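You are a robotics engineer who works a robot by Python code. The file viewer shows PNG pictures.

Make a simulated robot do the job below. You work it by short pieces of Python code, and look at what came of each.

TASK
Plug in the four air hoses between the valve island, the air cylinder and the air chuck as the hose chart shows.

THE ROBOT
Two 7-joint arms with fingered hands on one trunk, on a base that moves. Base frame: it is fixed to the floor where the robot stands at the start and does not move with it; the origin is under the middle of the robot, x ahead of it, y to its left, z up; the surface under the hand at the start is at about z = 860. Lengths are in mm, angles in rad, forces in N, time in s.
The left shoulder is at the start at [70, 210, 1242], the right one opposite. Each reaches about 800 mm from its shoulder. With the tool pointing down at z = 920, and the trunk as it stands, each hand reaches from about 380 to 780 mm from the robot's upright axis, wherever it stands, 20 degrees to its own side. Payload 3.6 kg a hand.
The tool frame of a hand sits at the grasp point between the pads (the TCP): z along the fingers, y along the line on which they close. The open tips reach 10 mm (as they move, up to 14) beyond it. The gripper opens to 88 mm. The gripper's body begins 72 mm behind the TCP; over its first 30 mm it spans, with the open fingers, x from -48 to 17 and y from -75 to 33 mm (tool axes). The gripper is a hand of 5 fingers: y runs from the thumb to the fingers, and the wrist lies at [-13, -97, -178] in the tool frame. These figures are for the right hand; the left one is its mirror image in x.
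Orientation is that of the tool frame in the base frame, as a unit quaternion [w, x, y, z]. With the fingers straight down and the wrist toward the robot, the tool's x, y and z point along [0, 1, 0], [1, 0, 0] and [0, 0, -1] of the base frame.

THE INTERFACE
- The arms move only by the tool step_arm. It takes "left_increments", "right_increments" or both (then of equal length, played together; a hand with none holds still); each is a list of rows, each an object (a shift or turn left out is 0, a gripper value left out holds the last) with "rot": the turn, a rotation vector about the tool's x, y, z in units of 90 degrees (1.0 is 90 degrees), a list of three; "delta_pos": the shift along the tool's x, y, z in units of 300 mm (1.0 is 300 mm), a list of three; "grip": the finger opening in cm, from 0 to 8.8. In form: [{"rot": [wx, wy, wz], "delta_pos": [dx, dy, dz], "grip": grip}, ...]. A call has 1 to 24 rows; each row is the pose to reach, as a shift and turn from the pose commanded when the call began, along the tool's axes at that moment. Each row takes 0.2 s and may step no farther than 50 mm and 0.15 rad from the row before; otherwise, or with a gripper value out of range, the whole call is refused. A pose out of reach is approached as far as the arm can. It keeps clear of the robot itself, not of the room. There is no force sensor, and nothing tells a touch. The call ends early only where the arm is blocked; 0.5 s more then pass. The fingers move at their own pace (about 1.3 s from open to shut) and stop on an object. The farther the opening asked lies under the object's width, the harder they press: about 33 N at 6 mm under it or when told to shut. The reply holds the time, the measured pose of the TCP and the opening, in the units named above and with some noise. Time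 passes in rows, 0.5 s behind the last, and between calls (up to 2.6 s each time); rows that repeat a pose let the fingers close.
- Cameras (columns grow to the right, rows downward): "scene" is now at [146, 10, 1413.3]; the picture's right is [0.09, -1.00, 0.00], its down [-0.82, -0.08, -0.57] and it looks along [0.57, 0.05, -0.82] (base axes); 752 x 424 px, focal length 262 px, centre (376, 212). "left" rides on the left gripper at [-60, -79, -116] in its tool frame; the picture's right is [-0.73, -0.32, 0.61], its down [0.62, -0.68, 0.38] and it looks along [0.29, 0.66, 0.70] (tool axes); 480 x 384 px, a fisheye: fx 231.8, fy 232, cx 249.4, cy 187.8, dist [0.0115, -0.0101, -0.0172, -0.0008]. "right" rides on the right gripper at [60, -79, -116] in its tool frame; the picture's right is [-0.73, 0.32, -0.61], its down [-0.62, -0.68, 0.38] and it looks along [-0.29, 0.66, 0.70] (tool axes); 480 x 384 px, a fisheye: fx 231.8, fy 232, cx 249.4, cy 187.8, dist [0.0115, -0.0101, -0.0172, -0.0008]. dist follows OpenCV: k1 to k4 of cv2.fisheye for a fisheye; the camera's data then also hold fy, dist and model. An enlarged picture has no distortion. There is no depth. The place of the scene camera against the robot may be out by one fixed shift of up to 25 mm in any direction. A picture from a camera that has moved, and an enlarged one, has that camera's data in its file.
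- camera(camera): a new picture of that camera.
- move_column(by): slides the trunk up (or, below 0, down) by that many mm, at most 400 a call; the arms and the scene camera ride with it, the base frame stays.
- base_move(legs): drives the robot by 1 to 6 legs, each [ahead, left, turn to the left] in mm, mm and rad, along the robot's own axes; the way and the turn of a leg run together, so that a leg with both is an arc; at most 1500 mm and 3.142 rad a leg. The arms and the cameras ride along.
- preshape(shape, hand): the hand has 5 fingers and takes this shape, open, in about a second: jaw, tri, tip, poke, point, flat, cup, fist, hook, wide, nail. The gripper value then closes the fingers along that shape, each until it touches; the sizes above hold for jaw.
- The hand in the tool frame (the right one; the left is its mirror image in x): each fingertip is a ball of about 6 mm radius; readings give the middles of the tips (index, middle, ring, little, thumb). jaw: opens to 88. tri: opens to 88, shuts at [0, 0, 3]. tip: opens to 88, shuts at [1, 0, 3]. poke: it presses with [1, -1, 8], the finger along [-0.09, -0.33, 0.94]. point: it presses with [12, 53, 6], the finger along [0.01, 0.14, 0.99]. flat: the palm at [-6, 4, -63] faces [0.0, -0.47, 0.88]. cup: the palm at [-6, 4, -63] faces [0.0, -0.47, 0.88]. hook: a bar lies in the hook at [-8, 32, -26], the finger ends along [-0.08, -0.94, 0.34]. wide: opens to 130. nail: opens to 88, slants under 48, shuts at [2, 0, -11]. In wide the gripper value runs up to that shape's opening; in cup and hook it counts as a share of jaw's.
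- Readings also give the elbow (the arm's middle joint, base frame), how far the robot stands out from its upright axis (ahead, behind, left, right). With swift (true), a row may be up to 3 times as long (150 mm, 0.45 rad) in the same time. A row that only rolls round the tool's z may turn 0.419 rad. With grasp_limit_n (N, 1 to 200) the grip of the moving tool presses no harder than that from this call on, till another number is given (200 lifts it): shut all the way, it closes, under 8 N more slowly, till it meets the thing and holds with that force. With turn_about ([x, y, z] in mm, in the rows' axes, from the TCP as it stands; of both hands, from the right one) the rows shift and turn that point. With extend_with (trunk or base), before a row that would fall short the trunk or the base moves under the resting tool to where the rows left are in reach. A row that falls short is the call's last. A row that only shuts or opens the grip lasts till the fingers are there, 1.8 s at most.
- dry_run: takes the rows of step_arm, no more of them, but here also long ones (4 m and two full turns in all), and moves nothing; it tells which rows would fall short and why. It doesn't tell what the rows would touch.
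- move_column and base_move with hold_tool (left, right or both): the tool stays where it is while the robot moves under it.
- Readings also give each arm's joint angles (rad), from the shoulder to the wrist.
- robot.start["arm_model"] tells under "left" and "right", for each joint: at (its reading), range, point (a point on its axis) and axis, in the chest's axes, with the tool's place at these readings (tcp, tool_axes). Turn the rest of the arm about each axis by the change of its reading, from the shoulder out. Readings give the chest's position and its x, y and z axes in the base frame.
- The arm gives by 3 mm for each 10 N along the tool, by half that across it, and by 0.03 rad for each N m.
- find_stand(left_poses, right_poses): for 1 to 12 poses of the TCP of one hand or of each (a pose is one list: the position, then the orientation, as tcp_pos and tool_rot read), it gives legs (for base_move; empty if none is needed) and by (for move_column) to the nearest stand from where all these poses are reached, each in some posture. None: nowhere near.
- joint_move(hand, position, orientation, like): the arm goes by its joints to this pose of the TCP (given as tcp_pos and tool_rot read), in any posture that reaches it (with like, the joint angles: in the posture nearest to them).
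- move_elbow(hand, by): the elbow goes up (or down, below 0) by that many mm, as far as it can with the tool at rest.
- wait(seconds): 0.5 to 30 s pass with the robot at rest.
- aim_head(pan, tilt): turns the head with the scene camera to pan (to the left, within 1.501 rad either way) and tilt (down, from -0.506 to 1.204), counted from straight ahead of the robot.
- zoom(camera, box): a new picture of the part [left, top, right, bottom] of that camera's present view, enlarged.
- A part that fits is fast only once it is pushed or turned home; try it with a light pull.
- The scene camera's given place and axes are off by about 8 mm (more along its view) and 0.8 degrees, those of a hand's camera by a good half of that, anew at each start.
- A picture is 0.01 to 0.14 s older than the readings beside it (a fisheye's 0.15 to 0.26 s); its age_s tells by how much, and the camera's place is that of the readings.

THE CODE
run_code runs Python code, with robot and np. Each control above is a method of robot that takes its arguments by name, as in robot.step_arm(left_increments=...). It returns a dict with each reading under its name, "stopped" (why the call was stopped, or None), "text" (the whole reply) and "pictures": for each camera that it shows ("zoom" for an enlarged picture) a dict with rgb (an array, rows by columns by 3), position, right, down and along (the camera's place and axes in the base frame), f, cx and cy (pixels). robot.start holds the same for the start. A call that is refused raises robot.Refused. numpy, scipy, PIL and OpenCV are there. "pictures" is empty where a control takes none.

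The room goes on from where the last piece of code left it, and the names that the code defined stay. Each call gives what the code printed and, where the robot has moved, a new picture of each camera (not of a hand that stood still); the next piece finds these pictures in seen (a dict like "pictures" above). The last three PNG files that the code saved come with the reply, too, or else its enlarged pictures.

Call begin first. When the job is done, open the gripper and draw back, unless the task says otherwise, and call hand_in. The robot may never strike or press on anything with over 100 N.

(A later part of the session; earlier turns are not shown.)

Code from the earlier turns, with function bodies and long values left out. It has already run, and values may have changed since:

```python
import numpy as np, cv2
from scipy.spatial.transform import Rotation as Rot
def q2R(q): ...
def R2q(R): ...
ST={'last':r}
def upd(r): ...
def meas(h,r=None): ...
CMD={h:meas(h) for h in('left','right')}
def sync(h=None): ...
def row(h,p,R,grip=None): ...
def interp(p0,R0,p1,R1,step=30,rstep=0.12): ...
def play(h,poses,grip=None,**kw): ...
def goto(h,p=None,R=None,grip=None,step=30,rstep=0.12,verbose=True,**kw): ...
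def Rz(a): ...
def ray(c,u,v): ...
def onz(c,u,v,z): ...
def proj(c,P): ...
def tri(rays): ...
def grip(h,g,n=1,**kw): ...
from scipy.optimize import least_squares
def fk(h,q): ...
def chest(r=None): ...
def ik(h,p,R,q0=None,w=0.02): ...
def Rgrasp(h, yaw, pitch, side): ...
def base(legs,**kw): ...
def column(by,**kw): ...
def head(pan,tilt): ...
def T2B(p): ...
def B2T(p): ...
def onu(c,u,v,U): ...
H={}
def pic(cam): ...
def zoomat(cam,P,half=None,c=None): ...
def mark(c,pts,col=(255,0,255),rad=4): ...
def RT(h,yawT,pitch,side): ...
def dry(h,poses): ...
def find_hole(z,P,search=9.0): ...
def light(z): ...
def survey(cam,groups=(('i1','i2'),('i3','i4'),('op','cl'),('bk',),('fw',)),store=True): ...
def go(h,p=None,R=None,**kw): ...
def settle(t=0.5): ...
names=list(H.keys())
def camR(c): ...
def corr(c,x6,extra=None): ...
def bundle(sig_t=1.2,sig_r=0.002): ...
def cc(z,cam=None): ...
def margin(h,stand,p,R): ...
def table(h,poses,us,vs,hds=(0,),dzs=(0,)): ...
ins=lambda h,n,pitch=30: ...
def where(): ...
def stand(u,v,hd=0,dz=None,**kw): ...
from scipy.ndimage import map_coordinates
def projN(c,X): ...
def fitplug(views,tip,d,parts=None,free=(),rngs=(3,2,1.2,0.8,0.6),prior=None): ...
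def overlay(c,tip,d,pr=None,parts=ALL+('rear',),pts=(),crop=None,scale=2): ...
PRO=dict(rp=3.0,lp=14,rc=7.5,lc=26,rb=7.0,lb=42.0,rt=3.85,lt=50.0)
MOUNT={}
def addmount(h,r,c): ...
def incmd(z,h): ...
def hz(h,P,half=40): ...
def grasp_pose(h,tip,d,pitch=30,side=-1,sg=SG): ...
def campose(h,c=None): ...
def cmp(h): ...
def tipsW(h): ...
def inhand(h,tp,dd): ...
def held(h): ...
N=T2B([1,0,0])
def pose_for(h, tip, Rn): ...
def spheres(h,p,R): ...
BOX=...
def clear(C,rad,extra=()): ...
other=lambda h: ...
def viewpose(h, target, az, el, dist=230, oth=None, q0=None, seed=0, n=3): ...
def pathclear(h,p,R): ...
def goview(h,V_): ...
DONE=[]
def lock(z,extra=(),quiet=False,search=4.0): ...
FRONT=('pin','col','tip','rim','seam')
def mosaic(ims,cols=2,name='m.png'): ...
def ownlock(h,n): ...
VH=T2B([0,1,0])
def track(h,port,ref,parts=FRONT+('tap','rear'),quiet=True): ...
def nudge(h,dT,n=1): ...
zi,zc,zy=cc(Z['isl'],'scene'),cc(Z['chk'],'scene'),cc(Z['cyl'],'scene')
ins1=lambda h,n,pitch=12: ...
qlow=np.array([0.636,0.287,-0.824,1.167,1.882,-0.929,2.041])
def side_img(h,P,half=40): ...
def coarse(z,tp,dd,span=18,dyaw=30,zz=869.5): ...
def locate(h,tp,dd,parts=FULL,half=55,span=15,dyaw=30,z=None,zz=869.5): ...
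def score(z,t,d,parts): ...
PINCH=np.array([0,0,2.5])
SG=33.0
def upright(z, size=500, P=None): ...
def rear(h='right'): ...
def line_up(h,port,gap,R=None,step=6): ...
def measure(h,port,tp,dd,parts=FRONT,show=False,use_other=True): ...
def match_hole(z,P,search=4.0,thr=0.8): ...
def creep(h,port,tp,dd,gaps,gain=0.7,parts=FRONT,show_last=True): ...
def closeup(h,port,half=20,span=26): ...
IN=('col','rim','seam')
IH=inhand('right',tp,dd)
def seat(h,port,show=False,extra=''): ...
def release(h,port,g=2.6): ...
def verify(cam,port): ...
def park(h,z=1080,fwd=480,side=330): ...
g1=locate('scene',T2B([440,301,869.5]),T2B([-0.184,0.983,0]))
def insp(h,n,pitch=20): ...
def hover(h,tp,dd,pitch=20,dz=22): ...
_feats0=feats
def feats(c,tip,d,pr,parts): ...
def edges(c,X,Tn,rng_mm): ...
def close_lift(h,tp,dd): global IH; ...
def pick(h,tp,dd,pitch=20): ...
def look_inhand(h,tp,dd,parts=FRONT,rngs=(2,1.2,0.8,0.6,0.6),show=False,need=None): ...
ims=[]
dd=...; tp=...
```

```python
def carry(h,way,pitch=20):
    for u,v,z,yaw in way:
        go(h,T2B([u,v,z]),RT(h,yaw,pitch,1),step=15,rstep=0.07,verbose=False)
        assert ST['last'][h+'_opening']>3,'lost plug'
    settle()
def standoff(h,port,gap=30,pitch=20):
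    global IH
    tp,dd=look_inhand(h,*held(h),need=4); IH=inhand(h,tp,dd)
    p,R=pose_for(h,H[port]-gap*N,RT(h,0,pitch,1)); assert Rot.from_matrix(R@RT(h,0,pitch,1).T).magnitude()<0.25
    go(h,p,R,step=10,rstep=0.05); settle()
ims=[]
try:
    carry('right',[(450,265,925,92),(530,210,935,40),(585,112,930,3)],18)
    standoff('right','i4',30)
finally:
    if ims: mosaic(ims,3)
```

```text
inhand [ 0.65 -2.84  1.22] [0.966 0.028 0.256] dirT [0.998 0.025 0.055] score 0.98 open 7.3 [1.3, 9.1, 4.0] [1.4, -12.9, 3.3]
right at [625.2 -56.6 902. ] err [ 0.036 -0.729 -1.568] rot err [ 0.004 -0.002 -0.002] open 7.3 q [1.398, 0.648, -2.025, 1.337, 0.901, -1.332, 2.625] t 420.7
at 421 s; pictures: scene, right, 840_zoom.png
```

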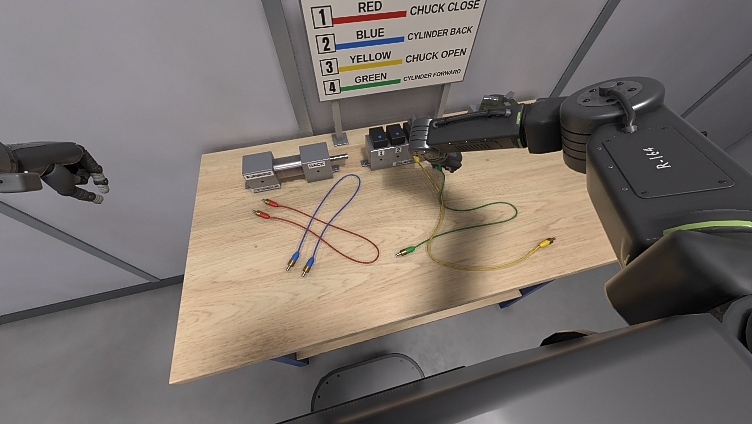

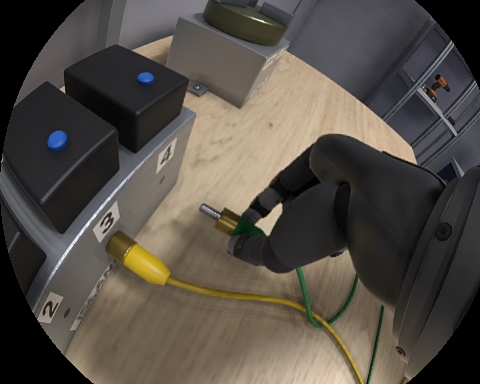

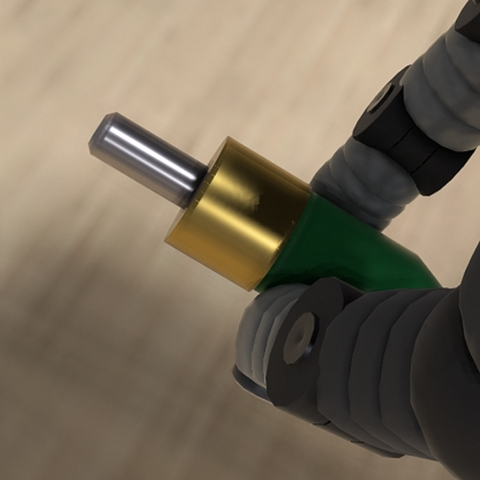

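```python
def fin_pose(h,port): return pose_for(h,H[port]-5*N,CMD[h][1])
VA=viewpose('left',H['i4']-15*N,62,22,dist=280,q0=qlow,n=3,oth=CMD['right']); goview('left',VA)
ims=[]
tp,dd=measure('right','i4',*held('right')); IH=inhand('right',tp,dd)
line_up('right','i4',12,step=5)
tp,dd=measure('right','i4',*held('right'),show=True)
print(match_hole(ST['views'][0],H['i4'],thr=0.1))
mosaic(ims,2)
```

```text
view cost 0.18 tcp [499.017 208.247 960.941] az 62 el 22 dist 291 clear 35 hand 50 q [ 0.657  0.051 -1.173  1.13   1.93  -0.481  1.374] zT [-0.101 -0.937  0.336] yT [ 0.326 -0.35  -0.878]
path [34.973 49.973]
left at [533.4  76.1 961.7] err [-2.193  1.766  0.759] rot err [ 0.    -0.004 -0.001] open 4.5 q [0.646, 0.061, -1.169, 1.161, 1.89, -0.475, 1.405] t 428.8
tip-hole [-30.09  -1.96  -3.64] dir [ 0.999  0.024 -0.02 ] | cmd [-30.  -0.   0.] | inhand [ 0.77 -1.33  0.61] [0.961 0.004 0.275] score [0.6 0.6] locks [1, 1] open 7.3
right at [641.2 -59.4 905.7] err [-2.067 -1.645 -0.826] rot err [0.002 0.    0.004] open 7.3 q [1.414, 0.602, -2.035, 1.267, 0.932, -1.326, 2.62] t 431.7
tip-hole [-13.65   0.64   2.48] dir [1.    0.021 0.012] | cmd [-12.   0.   0.] | inhand [ 0.8  -1.05  0.7 ] [ 0.965 -0.017  0.263] score [0.98 0.68] locks [1, 1] open 7.3
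(array([160.271, 153.5  ]), 0.9470157027244568)
at 432 s; pictures: scene, right, left, m.png
```

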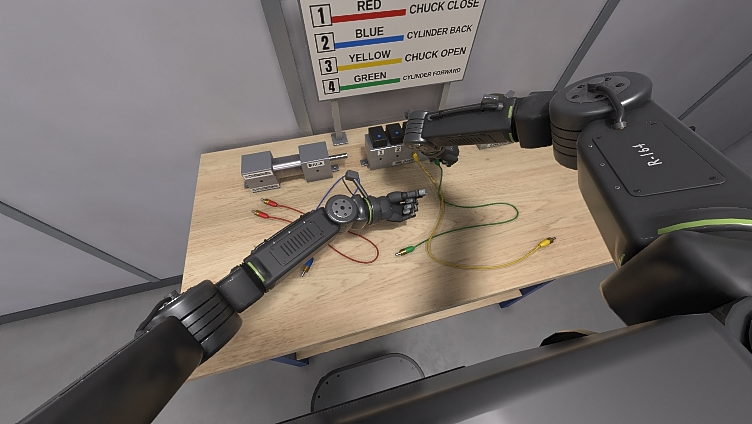

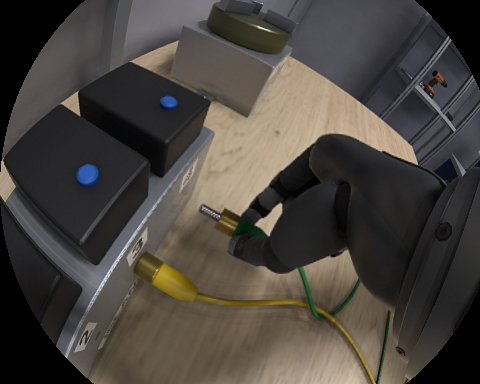

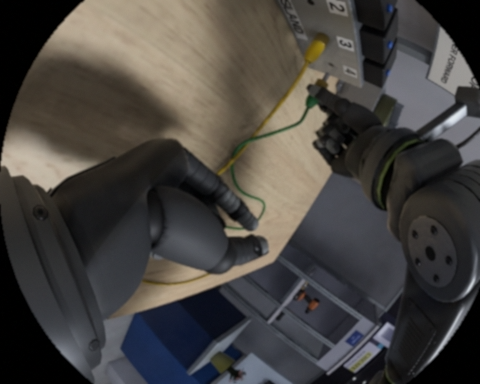

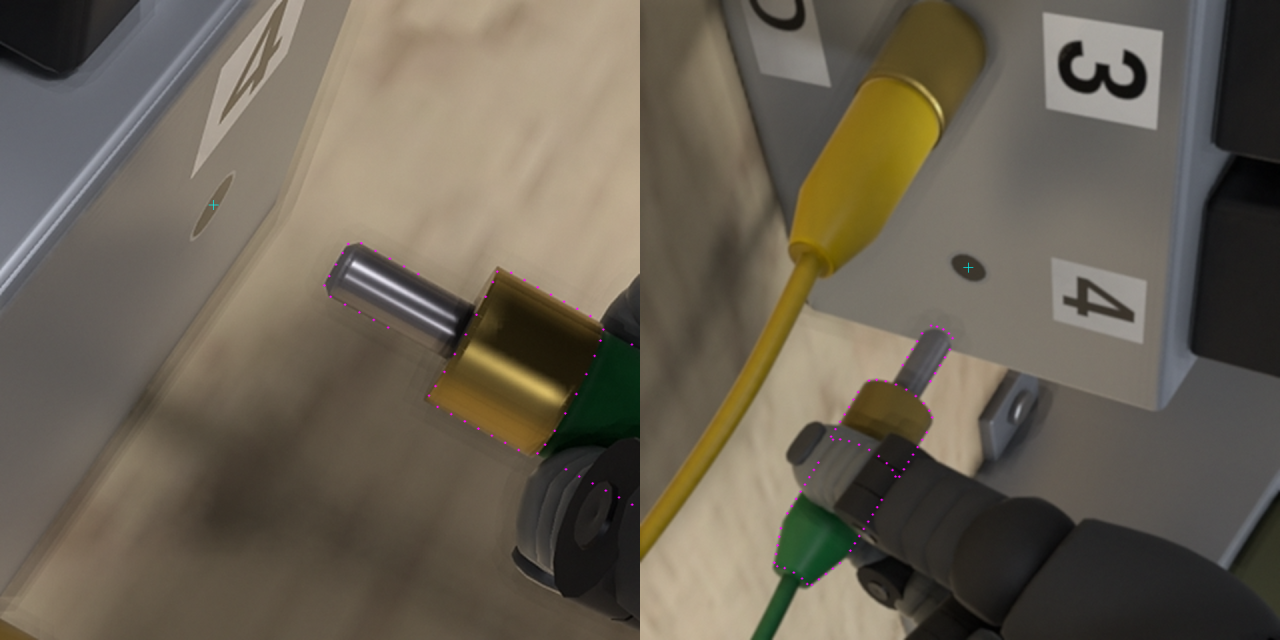

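```python
LX={}
def lock(z,extra=(),quiet=False,search=4.0,thr=0.8,key=None,only=None):
    x0=LX.get(key,np.zeros(6)) if key else np.zeros(6); z0=corr(z,np.zeros(6),x0); ob=[]
    for n in (only or names):
        if n in DONE: continue
        m=match_hole(z0,H[n],search,thr)
        if m: ob.append((n,m[0],m[1]))
    def f(x):
        res=[]
        for n,uv,sc_ in ob:
            o,d=ray(corr(z,np.zeros(6),x),*uv); res+=list(np.cross(H[n]-o,d)/0.08)
        return np.r_[res,(x-x0)[:3]/1.2,(x-x0)[3:]/0.002]
    o=least_squares(f,x0,x_scale=[1,1,1,.002,.002,.002],loss='soft_l1',f_scale=2)
    if not quiet: print('lock',[(n,round(s_,2)) for n,_,s_ in ob],o.x[:3],o.x[3:]*1000)
    if key and ob: LX[key]=o.x
    d=corr(z,np.zeros(6),o.x); d['nlock']=len(ob); d['ms']=[(n,round(s_,2)) for n,_,s_ in ob]; return d
def oview(h,port,gap):
    z=cc(zoomat(other(h),H[port]-20*N,42))
    if 'o' in LX and gap<6: return lock(z,quiet=True,key='o',thr=0.93,search=1.5,only=[n for n in names if n!=port] or ['none'])
    return lock(z,quiet=True,key='o',thr=0.88,search=4)
def measure(h,port,tp,dd,parts=FRONT,show=False):
    gap=(H[port]-tp)@N
    lo=lock(cc(zoomat(h,H[port]-min(16,gap/2+10)*N,42+max(0,gap-14)*0.6)),quiet=True,key='h',thr=0.7,search=4 if 'h' not in LX else 2.5,only=[port]); la=oview(h,port,gap)
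    vs=[lo,la]; pa=[parts,tuple(p for p in parts if p!='seam')+('tap','rear')]; best=None
    for off in([0,0,0],[0,1.5,0],[0,-1.5,0],[1.5,0,0],[-1.5,0,0],[0,0,1.5],[0,0,-1.5],[0,-2,-2],[0,2,2],[0,-2,2],[0,2,-2],[-3,0,0],[-5,0,0]):
        t,d,pr,e=fitplug(vs,tp+T2B(off),dd,parts=pa,rngs=(2,1.2,0.8,0.6,0.6)); sc_=[score(z,t,d,p_) for z,p_ in zip(vs,pa)]
        if best is None or np.mean(sc_)>np.mean(best[0]): best=(sc_,t,d)
        if np.mean(sc_)>0.8: break
    sc_,t,d=best
    mp,mR=MOUNT[h]; Rc=camR(lo); ih=mp+mR@(Rc.T@(t-SG*d-lo['position']))
    print('tip-hole',B2T(t-H[port]).round(2),'dir',B2T(d)[1:],'| cmd',B2T(held(h)[0]-H[port]).round(1),'| inhand',ih.round(1),(mR@Rc.T@d)[1:],'sc',np.round(sc_,2),lo['ms'],la['ms'],'open',ST['last'][h+'_opening'])
    if show:
        for z in vs: ims.append(cv2.resize(overlay(z,t,d,pts=[H[port]]),(640,640),interpolation=cv2.INTER_AREA))
    ST['sc']=np.mean(sc_); ST['views']=vs
    return t,d
ims=[]; LX.clear()
tp,dd=measure('right','i4',tp,dd)
IH=inhand('right',tp,dd); line_up('right','i4',7,step=3)
tp,dd=measure('right','i4',*held('right'))
tp,dd=creep('right','i4',tp,dd,[4.5,2.5,1.0])
mosaic(ims+closeup('right','i4'),2)
```

```text
tip-hole [-13.56   0.59   2.42] dir [0.023 0.012] | cmd [-12.   0.   0.] | inhand [ 0.9 -1.   0.8] [-0.019  0.263] sc [1.   0.75] [('i4', 0.94)] [('i4', 0.99)] open 7.3
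right at [647.7 -60.7 905.3] err [-1.962 -1.413  0.797] rot err [ 0.     0.002 -0.002] open 7.3 q [1.4, 0.565, -2.019, 1.194, 0.96, -1.332, 2.594] t 433.4
tip-hole [-5.67 -1.21 -1.75] dir [-0.044 -0.038] | cmd [-7. -0.  0.] | inhand [ 1.1 -0.8  0.6] [0.026 0.298] sc [0.98 0.42] [] [('i4', 0.99)] open 7.3
tip-hole [-6.53  1.16  2.62] dir [-0.04   0.001] | cmd [-5.8  0.8  1.2] | inhand [ 1.2 -1.   1. ] [0.022 0.262] sc [1.  0.7] [] [] open 7.3
tip-hole [-2.09  2.51 -0.3 ] dir [-0.029 -0.014] | cmd [-1.8  0.  -0.6] | inhand [ 1.4 -2.3 -0.6] [0.013 0.276] sc [0.96 0.75] [] [] open 7.3
tip-hole [-0.48  1.55 -0.51] dir [-0.014 -0.001] | cmd [-0.7 -1.7 -0.4] | inhand [ 1.3 -1.6 -0.1] [-0.004  0.263] sc [0.89 0.75] [] [] open 7.3
at 438 s; pictures: scene, right, m.png
```

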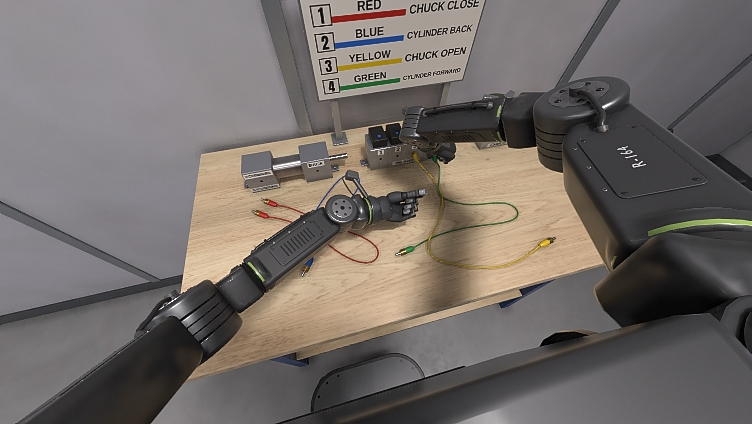

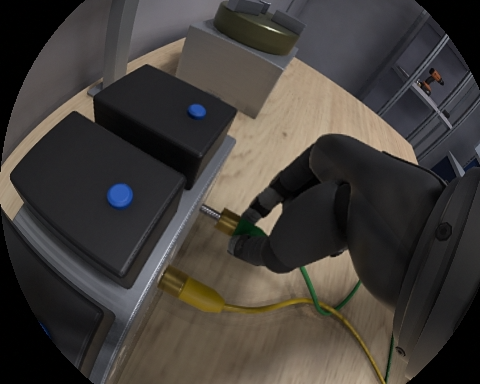

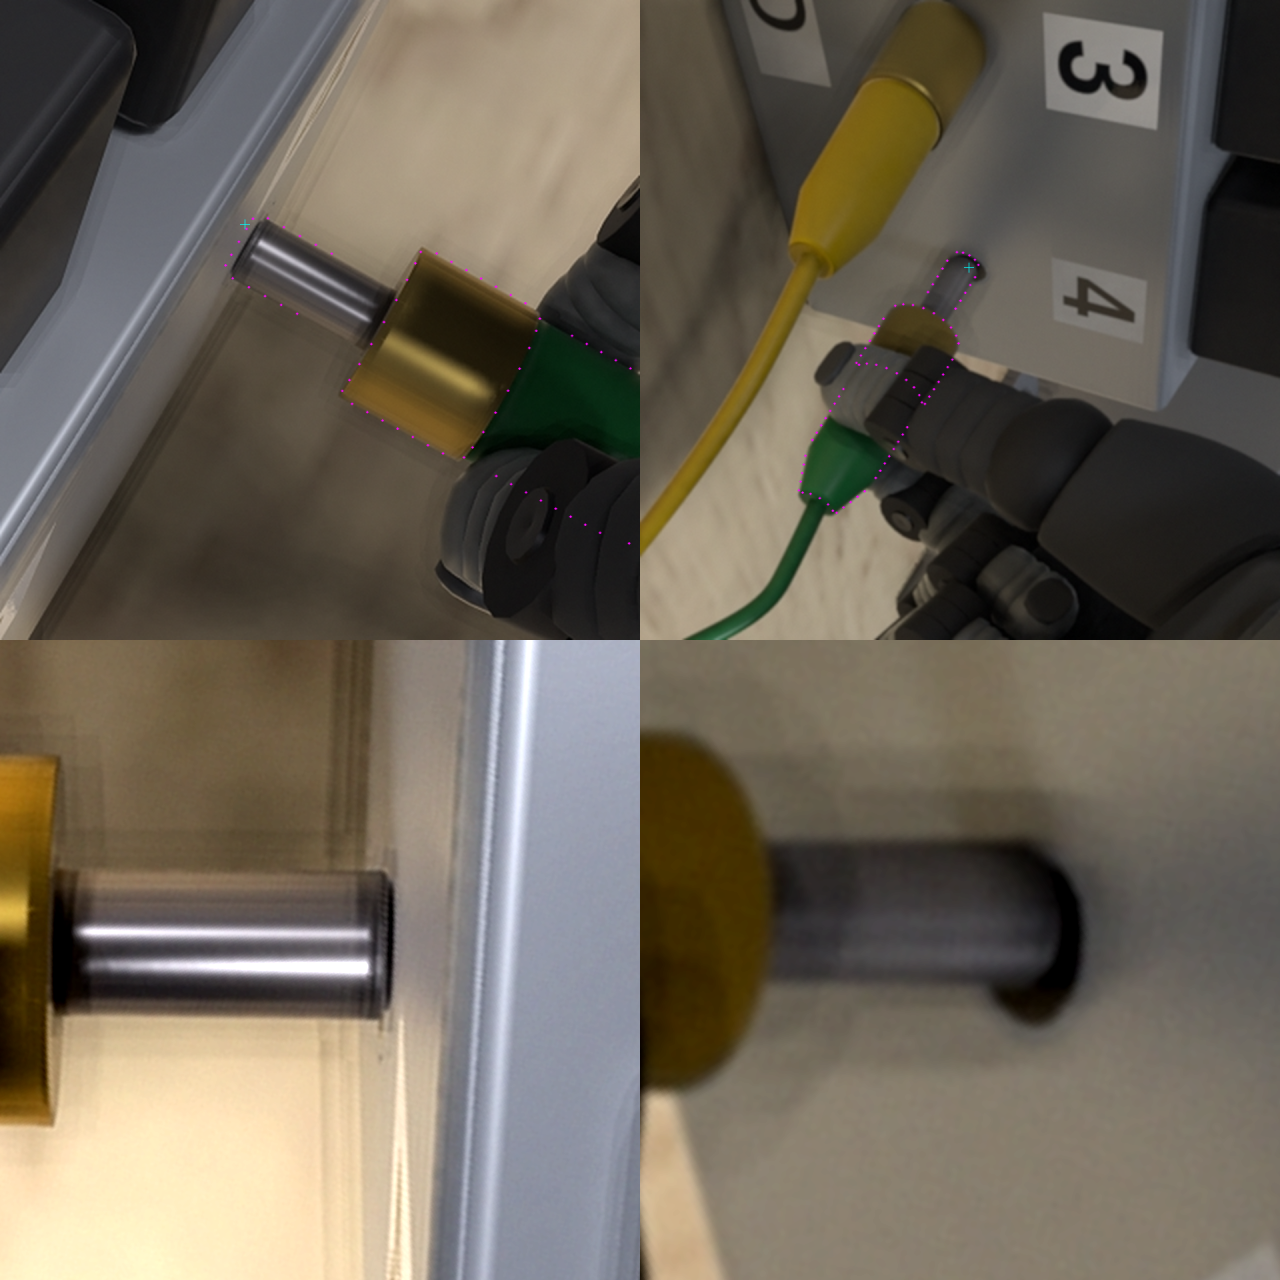

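```python
REF=[]
def rectify(z,P,half,res=0.12):
    g=np.arange(-half,half+1e-6,res); A,B=np.meshgrid(g,g); X=P+A[...,None]*N+B[...,None]*VH
    uv=(projN(z,X.reshape(-1,3))-0.5).reshape(len(g),len(g),2).astype(np.float32)
    Hh,W=z['rgb'].shape[:2]; okk=uv.min()>0 and uv[...,0].max()<W-1 and uv[...,1].max()<Hh-1
    return cv2.remap(z['rgb'],uv[...,0],uv[...,1],cv2.INTER_LINEAR).astype(np.float32),okk
def lm_zoom(h,P,c):
    q=P-c['position']; dist=np.linalg.norm(q)
    if q@c['along']/dist<np.cos(np.radians(50)): return None
    u,v=proj(c,P)
    if not(25<u<455 and 25<v<359): return None
    return cc(zoomat(h,P,max(40,232*17/dist),c))
def set_landmarks(h,pts):
    REF.clear(); c=pic(h)
    for P in pts:
        z=lm_zoom(h,P,c)
        if z is None: continue
        T_,okk=rectify(corr(z,np.zeros(6),LX['h']),P,6)
        if okk and T_.std((0,1)).max()>6: REF.append((P,T_))
    print('landmarks',[B2T(P).round() for P,_ in REF])
def own_lock(h,z,port):
    x0=LX.get('h',np.zeros(6)); ob=[]; c=pic(h) if REF else None
    m=match_hole(corr(z,np.zeros(6),x0),H[port],4.0,0.88) if port not in DONE else None
    if m: ob.append((z,H[port],m[0],0.08,'hole %.2f'%m[1]))
    for P,T_ in REF:
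        zz=lm_zoom(h,P,c)
        if zz is None: continue
        z0=corr(zz,np.zeros(6),x0); I,okk=rectify(z0,P,6+3.6)
        if not okk: continue
        mm=cv2.matchTemplate(I,T_,cv2.TM_CCOEFF_NORMED); j,i=np.unravel_index(np.argmax(mm),mm.shape)
        if mm[j,i]<0.85 or i in(0,mm.shape[1]-1) or j in(0,mm.shape[0]-1): continue
        Q=P+(i-(mm.shape[1]-1)/2)*0.12*N+(j-(mm.shape[0]-1)/2)*0.12*VH
        ob.append((zz,P,proj(z0,Q),0.15,'%.2f'%mm[j,i]))
    def f(x):
        res=[]
        for zz,P,uv,sg,_ in ob:
            o,d=ray(corr(zz,np.zeros(6),x),*uv); res+=list(np.cross(P-o,d)/sg)
        return np.r_[res,(x-x0)[:3]/1.0,(x-x0)[3:]/0.002]
    o=least_squares(f,x0,x_scale=[1,1,1,.002,.002,.002],loss='soft_l1',f_scale=2)
    if ob: LX['h']=o.x
    d=corr(z,np.zeros(6),o.x); d['nlock']=len(ob); d['ms']=[b[4] for b in ob]+(['res %.1f'%np.abs(o.fun[:-6]).max()] if len(ob)>1 else []); return d
def measure(h,port,tp,dd,parts=FRONT,show=False):
    gap=(H[port]-tp)@N
    lo=own_lock(h,cc(zoomat(h,H[port]-min(16,gap/2+10)*N,42+max(0,gap-14)*0.6)),port); la=oview(h,port,gap)
    vs=[lo,la]; pa=[parts,tuple(p for p in parts if p!='seam')+('tap','rear')]; best=None
    for off in([0,0,0],[0,1.5,0],[0,-1.5,0],[1.5,0,0],[-1.5,0,0],[0,0,1.5],[0,0,-1.5],[0,-2,-2],[0,2,2],[0,-2,2],[0,2,-2],[-3,0,0],[-5,0,0],[0,3,3],[0,-3,-3]):
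        t,d,pr,e=fitplug(vs,tp+T2B(off),dd,parts=pa,rngs=(2,1.2,0.8,0.6,0.6)); sc_=[score(z,t,d,p_) for z,p_ in zip(vs,pa)]
        if best is None or np.mean(sc_)>np.mean(best[0]): best=(sc_,t,d)
        if np.mean(sc_)>0.82: break
    sc_,t,d=best
    mp,mR=MOUNT[h]; Rc=camR(lo); ih=mp+mR@(Rc.T@(t-SG*d-lo['position']))
    print('tip-hole',B2T(t-H[port]).round(2),'dir',B2T(d)[1:],'| cmd',B2T(held(h)[0]-H[port]).round(1),'| inhand',ih.round(1),(mR@Rc.T@d)[1:],'sc',np.round(sc_,2),lo['ms'],la['ms'],'open',ST['last'][h+'_opening'])
    if show:
        for z in vs: ims.append(cv2.resize(overlay(z,t,d,pts=[H[port]]),(640,640),interpolation=cv2.INTER_AREA))
    ST['sc']=np.mean(sc_); ST['views']=vs
    return t,d
print('button',B2T(onz(zi,249,113,966)),B2T(onz(zi,505,172,966)),'sol corner',B2T(onz(zi,209,127,964.4)),B2T(onz(zi,273,139,964.4)))
ims=[]
nudge('right',[-13,0,0],4); settle()
tp,dd=measure('right','i4',tp-13*N,dd)
LM_isl=[T2B([700,B2T(H[n])[1],966]) for n in('i1','i2','i3','i4')]
set_landmarks('right',LM_isl)
mosaic([cv2.resize(T_.astype(np.uint8),None,fx=3,fy=3) for _,T_ in REF],4)
```

```text
button [705.936 257.962 966.   ] [706.693 107.078 966.   ] sol corner [687.956 275.705 964.4  ] [690.652 237.729 964.4  ]
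tip-hole [-12.75  -0.12  -1.65] dir [-0.01  -0.016] | cmd [-13.7  -1.7  -0.4] | inhand [ 0.7 -0.7  1.3] [-0.007  0.279] sc [1.   0.74] ['hole 0.93'] [('i4', 0.99)] open 7.3
landmarks [array([700., 158., 966.]), array([700., 108., 966.])]
at 439 s; pictures: scene, right, m.png
```

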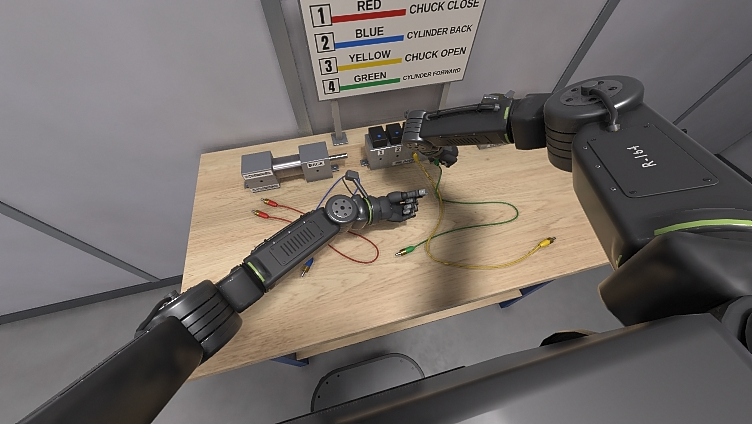

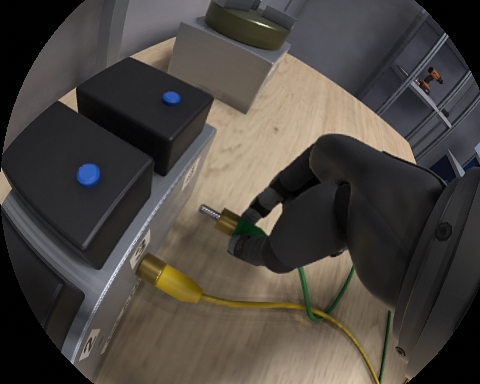

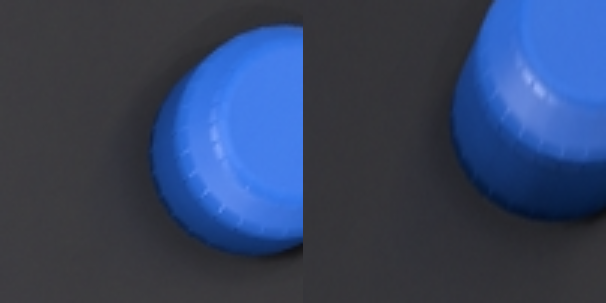

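```python
LM_isl=[T2B([704,B2T(H[n])[1],968.3]) for n in('i1','i2','i3','i4')]
set_landmarks('right',LM_isl)
ims=[]
def creep(h,port,tp,dd,gaps,gain=0.8,parts=FRONT,show_last=True):
    for k,g in enumerate(gaps):
        e=B2T(H[port]-g*N-tp); assert ST['sc']>0.5 and np.abs(e[1:]).max()<4.5 and e[0]<7.5
        st=np.array([e[0],gain*e[1],gain*e[2]]); nudge(h,st,2); settle()
        tp,dd=measure(h,port,tp+T2B(st),dd,parts,show=show_last and k==len(gaps)-1)
    return tp,dd
tp,dd=creep('right','i4',tp,dd,[7,3.5,1.5,1.0])
mosaic(ims+closeup('right','i4'),2)
```

```text
landmarks [array([704., 158., 968.]), array([704., 108., 968.])]
tip-hole [-6.97 -1.02  0.54] dir [0.    0.004] | cmd [-8.  -1.6  0.9] | inhand [ 0.7 -0.4  1.4] [-0.018  0.259] sc [1.   0.74] ['0.99', '0.99', 'res 0.2'] [('i4', 0.99)] open 7.3
tip-hole [-4.68 -0.19  1.02] dir [-0.002  0.004] | cmd [-4.5 -0.8  0.5] | inhand [ 0.6 -0.3  1.6] [-0.016  0.258] sc [0.98 0.74] ['0.99', '0.99', 'res 0.1'] [] open 7.3
tip-hole [0.04 0.46 0.04] dir [-0.001  0.002] | cmd [-1.3 -0.7 -0.3] | inhand [ 0.6 -0.2  1.6] [-0.017  0.261] sc [0.91 0.77] ['0.99', '0.99', 'res 0.2'] [] open 7.3
tip-hole [-0.99  0.29 -1.25] dir [0.007 0.005] | cmd [-2.3 -1.  -0.4] | inhand [ 0.7 -0.3  1.4] [-0.026  0.258] sc [0.96 0.75] ['0.98', '0.98', 'res 0.5'] [] open 7.3
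at 445 s; pictures: scene, right, m.png
```

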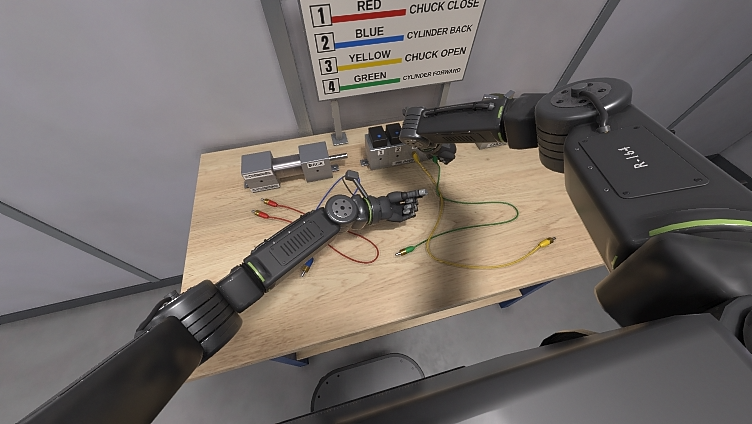

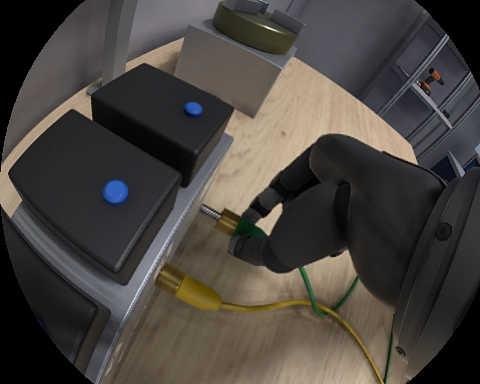

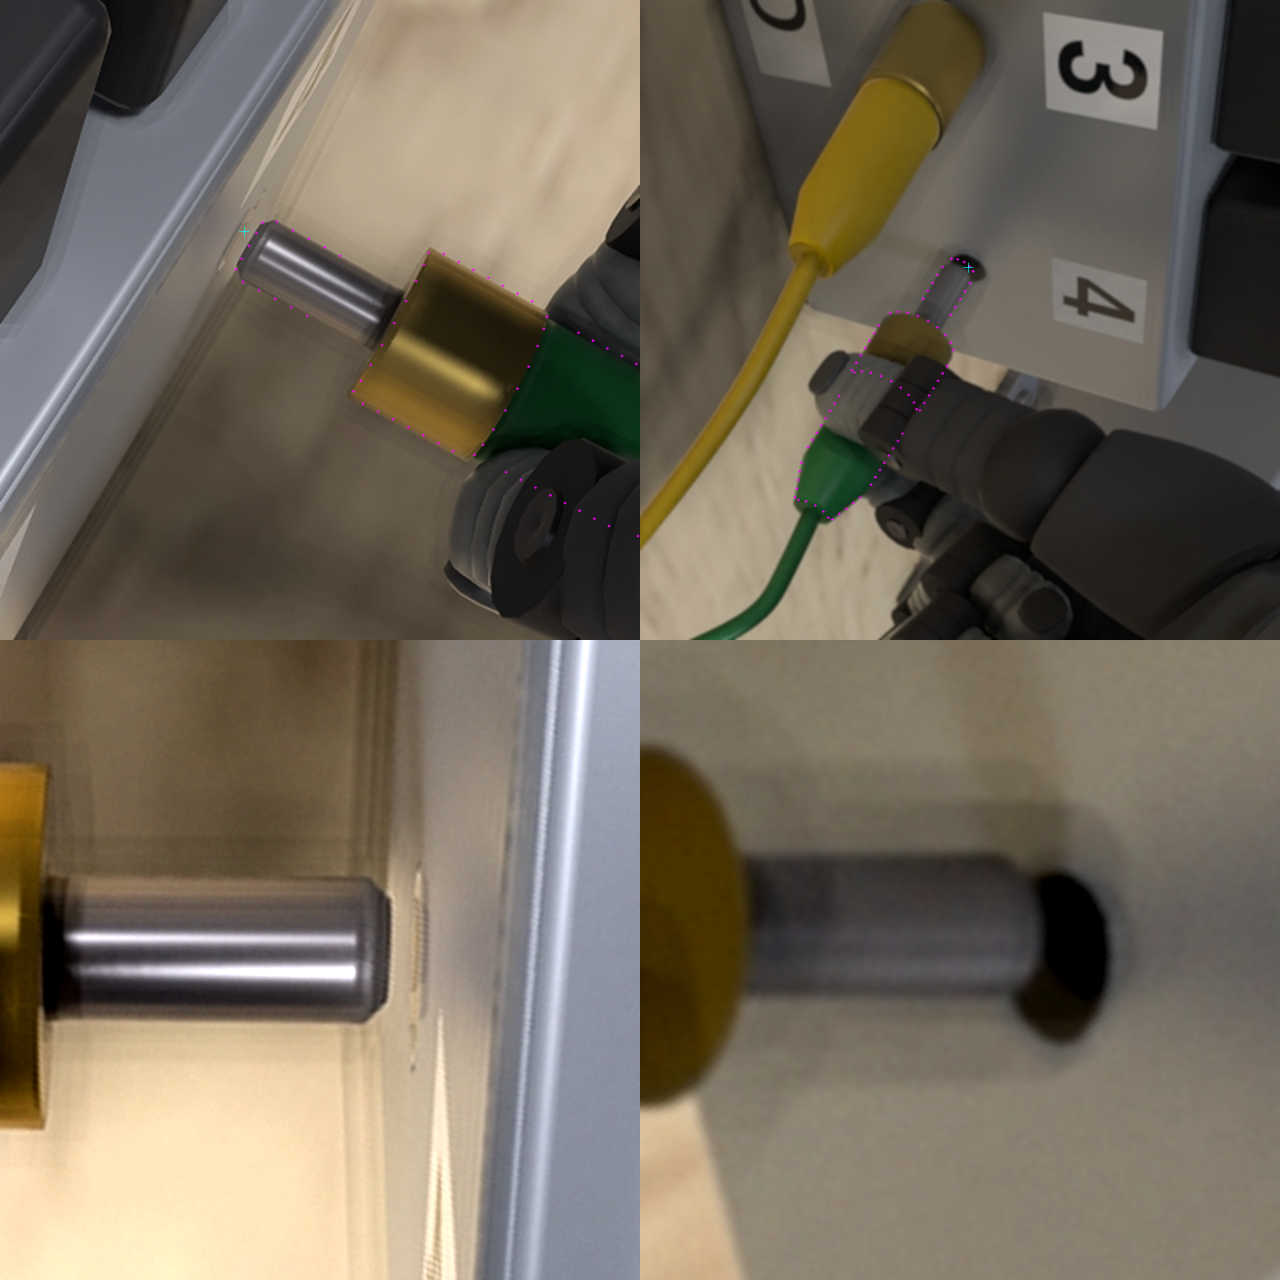

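```python
OFF=[np.array(x) for x in[(1.0,0.6,-0.4),(-0.2,0.6,0.5),(1.3,1.2,0.3),(1.3,1.3,-0.85),(0.95,1.6,-1.25)]]
def aim(h,port,u,lat=(0,0),n=2):
    m=np.mean(OFF[-6:],0); c=B2T(held(h)[0]-H[port]); st=np.array([u,lat[0],lat[1]])-m-c
    assert np.abs(st[1:]).max()<4.5 and abs(st[0])<9,st
    nudge(h,st,n); settle()
def enter(h,port,dd,tries=4):
    for k in range(tries):
        aim(h,port,2.2,n=3)
        tp,dd=measure(h,port,H[port]+1.0*N,dd,('pin',)+IN); e=B2T(tp-H[port])
        assert ST['sc']>0.5 and ST['last'][h+'_opening']>3
        if e[0]>1.1 and np.hypot(*e[1:])<1.0: print('entered'); return tp,dd
        if np.hypot(*e[1:])<0.75:
            nudge(h,[1.3,0,0],2); settle(); tp,dd=measure(h,port,H[port]+1.5*N,dd,('pin',)+IN); e=B2T(tp-H[port])
            if e[0]>1.1 and np.hypot(*e[1:])<1.0: print('entered'); return tp,dd
        aim(h,port,-2.0)
        tp,dd=measure(h,port,H[port]-2*N,dd); OFF.append(B2T(tp-held(h)[0]))
    raise RuntimeError('not entered')
def seat(h,port,show=False,extra=''):
    la=oview(h,port,0)
    pa=('col','rim','tap','rear'); best=None; tc,dc=held(h); uc=(tc-H[port])@N+np.mean(OFF[-6:],0)[0]
    def pri(t,d):
        k=((t-H[port])@N)/(d@N); e=B2T(t-k*d-H[port]); return np.tile([e[1]*0.1,e[2]*0.03,(d@VH)*1.5,d[2]*0.5],20)
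    us=sorted(np.arange(14.3,-2,-1.3),key=lambda x:abs(x-min(14.3,uc-1)))[:9]
    for u0 in us:
        t,d,pr,e=fitplug([la],H[port]+u0*N,N+[0,0,0.01],parts=[pa],rngs=(1.3,0.8,0.6),prior=pri); sc_=score(la,t,d,pa)
        if best is None or sc_>best[0]: best=(sc_,t,d)
        if sc_>0.7: break
    sc_,t,d=best; u=(t-H[port])@N
    zo=hz(h,CMD[h][0]+10*N,44); bo=None; w=np.cross(dc,zo['position']-tc); w/=np.linalg.norm(w)
    for du,dw in[(0,0),(-1.5,0),(0,1.5),(0,-1.5),(-1.5,1.5),(-1.5,-1.5),(1.5,0),(-3,0),(-3,1.5),(-3,-1.5),(1.5,1.5),(1.5,-1.5),(-4.5,0),(3,0),(0,3),(0,-3)]:
        t0=tc+du*dc+dw*w; los=t0-zo['position']; los/=np.linalg.norm(los)
        t2,d2,pr,e=fitplug([zo],t0,dc,parts=[IN],rngs=(1.5,1.0,0.6),prior=lambda t,d:np.tile([((t-t0)@los)*0.02,((d-dc)@los)*2],10)); s2=score(zo,t2,d2,IN)
        if bo is None or s2>bo[0]: bo=(s2,t2,d2)
        if s2>0.85: break
    ST['slip']=B2T(bo[1]-SG*bo[2]-tc+SG*dc); ST['sc']=min(sc_,bo[0]); ST['dyaw']=B2T(bo[2]-dc); ST['lag']=uc-u
    print(extra,'depth %.2f'%u,'dir',B2T(d)[1:],'sc %.2f'%sc_,la['ms'],'| cmd %.2f'%uc,'| shift',ST['slip'].round(1),ST['dyaw'][1:],'sc %.2f'%bo[0],'open',ST['last'][h+'_opening'])
    if show:
        ims.append(cv2.resize(overlay(zo,bo[1],bo[2]),(640,640),interpolation=cv2.INTER_AREA)); ims.append(cv2.resize(overlay(la,t,d,pts=[H[port]]),(640,640),interpolation=cv2.INTER_AREA))
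    return u,d
def feed(h,port,maxlag=7.5):
    u,d=seat(h,port)
    for k in range(14):
        dT=B2T(d); lat=np.clip(dT[1:]*12,-.5,.5)*(np.abs(dT[1:])>0.02)
        nudge(h,[1.9,lat[0],lat[1]],2); settle(); u,d=seat(h,port)
        assert ST['sc']>0.42 and np.abs(ST['dyaw']).max()<0.13 and ST['last'][h+'_opening']>2,'check'
        if u>13.4 and ST['lag']>3.5: return u
        assert ST['lag']<maxlag,'stalled'
    raise RuntimeError('too many steps')
def pulltest(h,port):
    u0,d=seat(h,port,extra='home'); lag=ST['lag']
    nudge(h,[-(lag+3.0),0,0],5); settle(); u,d=seat(h,port,extra='pull')
    ims.extend(closeup(h,port))
    nudge(h,[3.5,0,0],3); settle()
    assert u>u0-0.7,'came out'
ims=[]
try:
    tp,dd=enter('right','i4',dd); feed('right','i4'); pulltest('right','i4')
except Exception as ex:
    print('EX',repr(ex)); ims+=closeup('right','i4')
mosaic(ims,2)
```

```text
tip-hole [2.18 0.41 0.19] dir [0.044 0.032] | cmd [ 1.3 -1.1  0.3] | inhand [0.3 0.3 2.1] [-0.062  0.232] sc [0.81 0.75] ['0.98', '0.98', 'res 0.6'] [] open 7.3
entered
 depth 1.80 dir [0.022 0.029] sc 0.74 [] | cmd 2.20 | shift [1.2 2.2 0.2] [-0.    -0.009] sc 0.94 open 7.3
 depth 3.20 dir [0.021 0.004] sc 0.74 [] | cmd 4.10 | shift [0.7 2.1 0.2] [ 0.002 -0.016] sc 0.97 open 7.2
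 depth 4.48 dir [ 0.021 -0.027] sc 0.74 [] | cmd 6.00 | shift [0.7 1.2 0.8] [ 0.025 -0.033] sc 0.97 open 6.6
 depth 7.96 dir [-0.018 -0.012] sc 0.68 [] | cmd 7.90 | shift [1.4 1.7 0.6] [-0.03  -0.011] sc 1.00 open 7.5
 depth 7.64 dir [-0.007 -0.004] sc 0.71 [] | cmd 9.80 | shift [1.1 1.8 0.6] [-0.02  -0.011] sc 1.00 open 7.7
 depth 8.92 dir [0.03  0.009] sc 0.71 [] | cmd 11.70 | shift [-0.2  1.9  0.3] [ 0.005 -0.009] sc 0.94 open 5.7
 depth 9.27 dir [0.025 0.011] sc 0.71 [] | cmd 13.60 | shift [-0.6  1.8  0.3] [ 0.009 -0.007] sc 0.94 open 5.6
 depth 10.22 dir [ 0.025 -0.012] sc 0.68 [] | cmd 15.50 | shift [-1.   1.3  0.1] [ 0.014 -0.013] sc 0.91 open 5.9
 depth 10.58 dir [0.025 0.013] sc 0.42 [] | cmd 17.40 | shift [-1.6  1.7  0.4] [ 0.018 -0.018] sc 0.81 open 4.8
 depth 15.41 dir [0.03 0.02] sc 0.61 [] | cmd 19.30 | shift [-4.1  0.7 -1.5] [-0.008  0.01 ] sc 0.69 open 4.8
home depth 15.41 dir [0.03 0.02] sc 0.63 [] | cmd 19.30 | shift [-4.1  0.7 -1.4] [-0.002  0.01 ] sc 0.69 open 4.8
pull depth 14.82 dir [0.007 0.02 ] sc 0.63 [] | cmd 12.41 | shift [ 0.2  0.  -1.6] [-0.007  0.035] sc 0.69 open 5.8
at 461 s; pictures: scene, right, m.png
```

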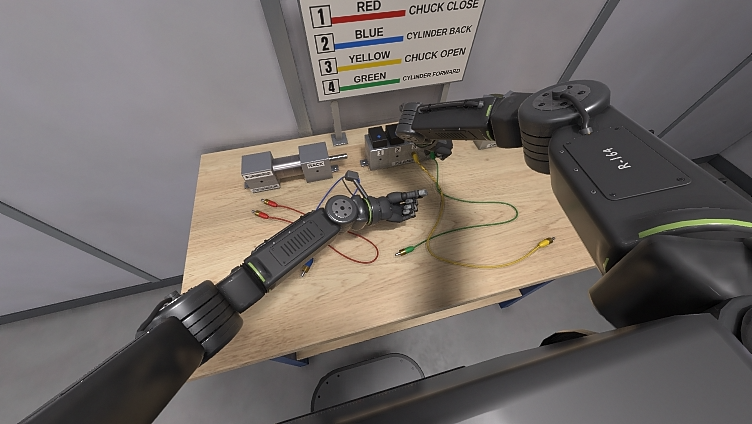

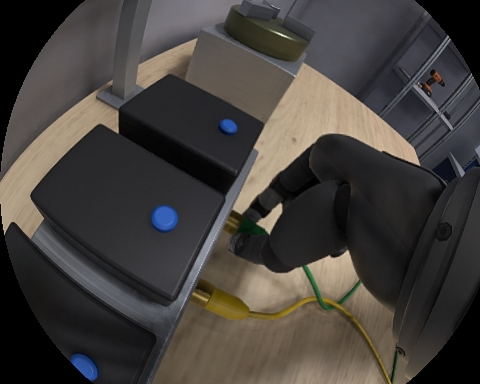

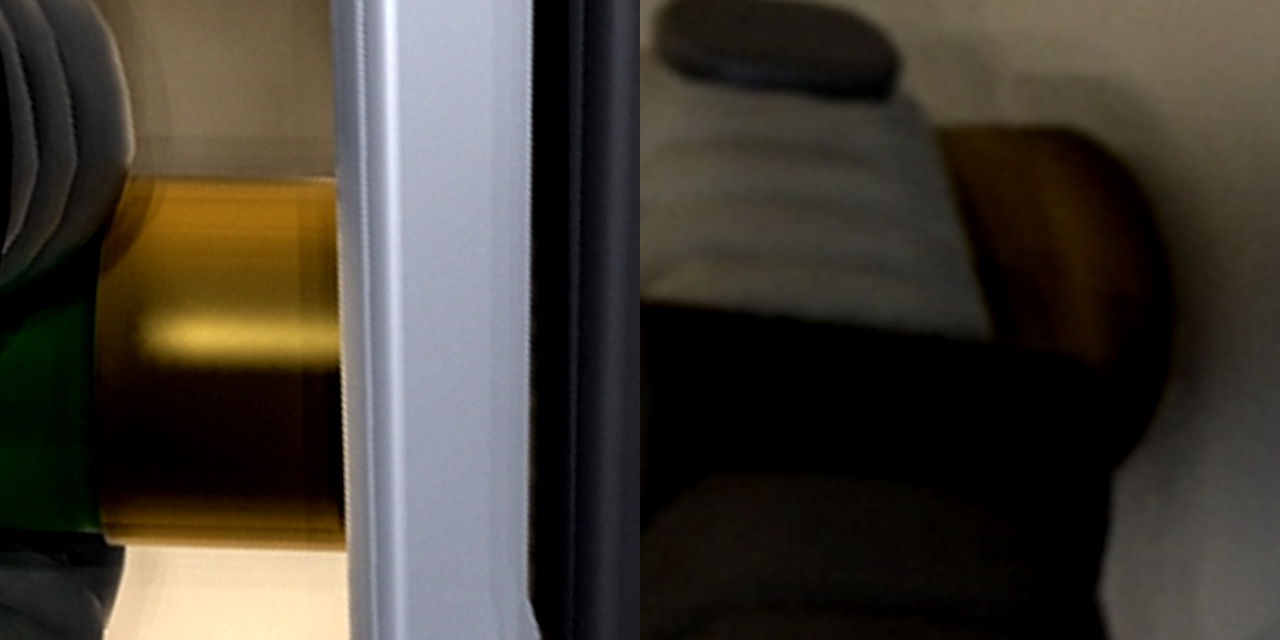

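```python
def release(h,port,g=2.3):
    grip(h,g); settle()
    p,R=CMD[h]; go(h,p+T2B([-8,0,28]),step=8,verbose=False); go(h,p+T2B([-45,0,75]),step=15,verbose=False); settle()
    DONE.append(port); REF.clear(); LX.clear(); OFF.clear()
    BOX.append(((640,683),tuple(B2T(H[port])[1]+np.array([-8,8])),(893,912)))
release('right','i4')
mosaic([verify('left','i4'),verify('right','i4')],2)
```

```text
i4 depth 13.78 [1.    0.001 0.012] sc 0.97 locks 0
i4 depth 12.81 [ 1.    -0.025  0.001] sc 0.98 locks 0
at 466 s; pictures: scene, right, m.png
```

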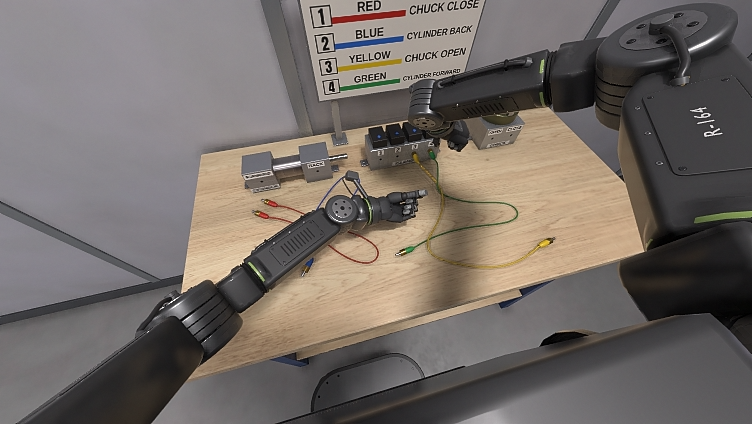

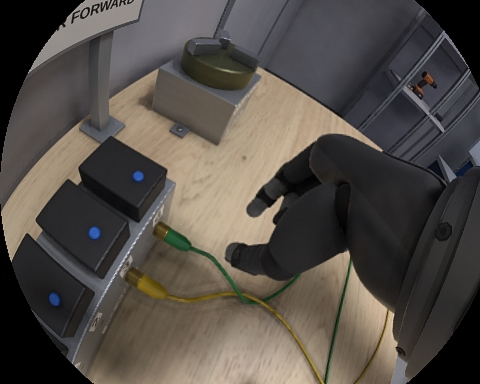

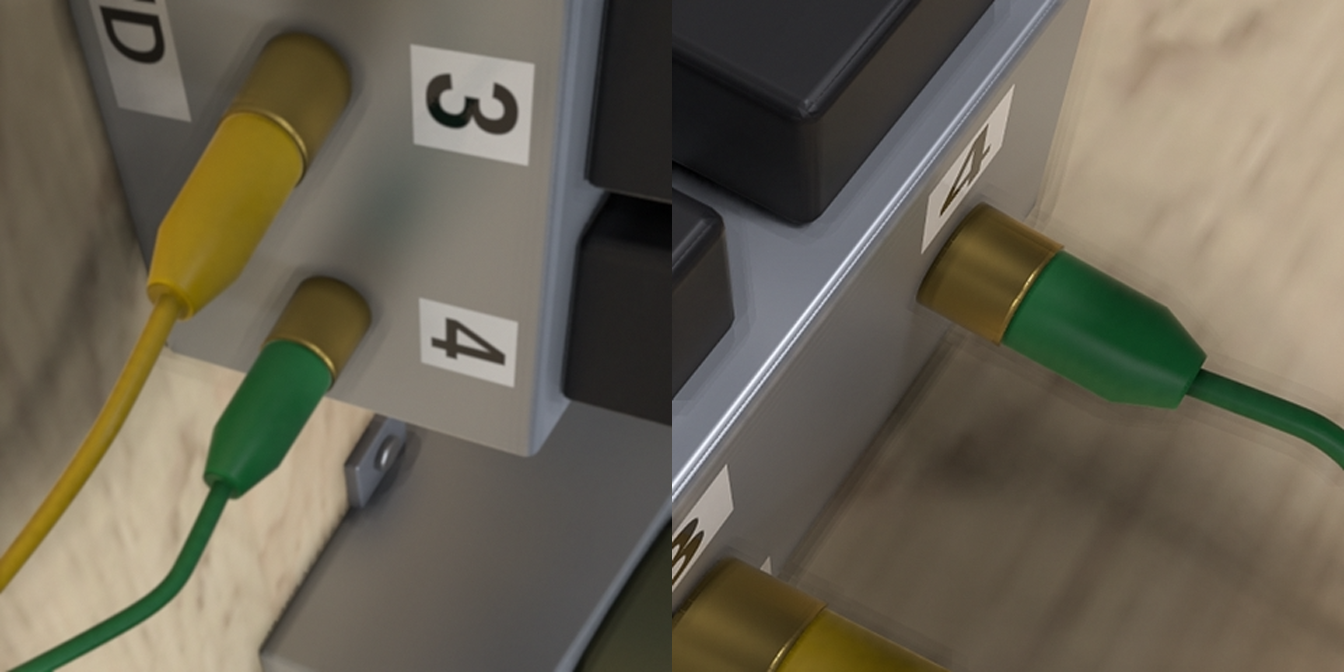

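```python
park('left')
go('right',T2B([540,80,1050]),RT('right',50,10,1),verbose=False)
park('right')
head(-0.5,0.95)
y2=locate('scene',T2B([365,-135,869.5]),T2B(Rz(-68)@[1,0,0]),span=30,dyaw=30)
ims=[overlay(y2[2],*y2[:2],crop=420,scale=1)]
head(-1.3,0.75); ims.append(pic('scene')['rgb'])
head(1.3,0.75); ims.append(pic('scene')['rgb'])
G,Rg=grasp_pose('left',*y2[:2],22,1,SG)
table('left',[(G+[0,0,60],Rg),(G,Rg)]+insp('left','op'),(-120,-50,30),(-200,-300,-400,-480),dzs=(40,))
head(0,0.9)
mosaic(ims,2)
```

```text
plug [ 348.273 -109.765  870.031] [ 0.201 -0.979  0.021] coarse 0.75 score 0.26 0.041
hd 0 dz 40 v (-200, -300, -400, -480)
  u -120 0.37 0.45  --   --  | 0.41 0.56  --   --  | 0.55 0.70  --   --  | 0.74 0.88  --   -- 
  u -50 0.17 0.34  --   --  | 0.20 0.36 0.14  --  | 0.35 0.50 0.20  --  | 0.54 0.69 0.27  -- 
  u 30  --  0.16 0.06 0.06 | 0.01 0.19 0.08 0.11 | 0.18 0.34 0.11 0.15 | 0.39 0.18 0.16 0.20
at 483 s; pictures: scene, right, left, m.png
```

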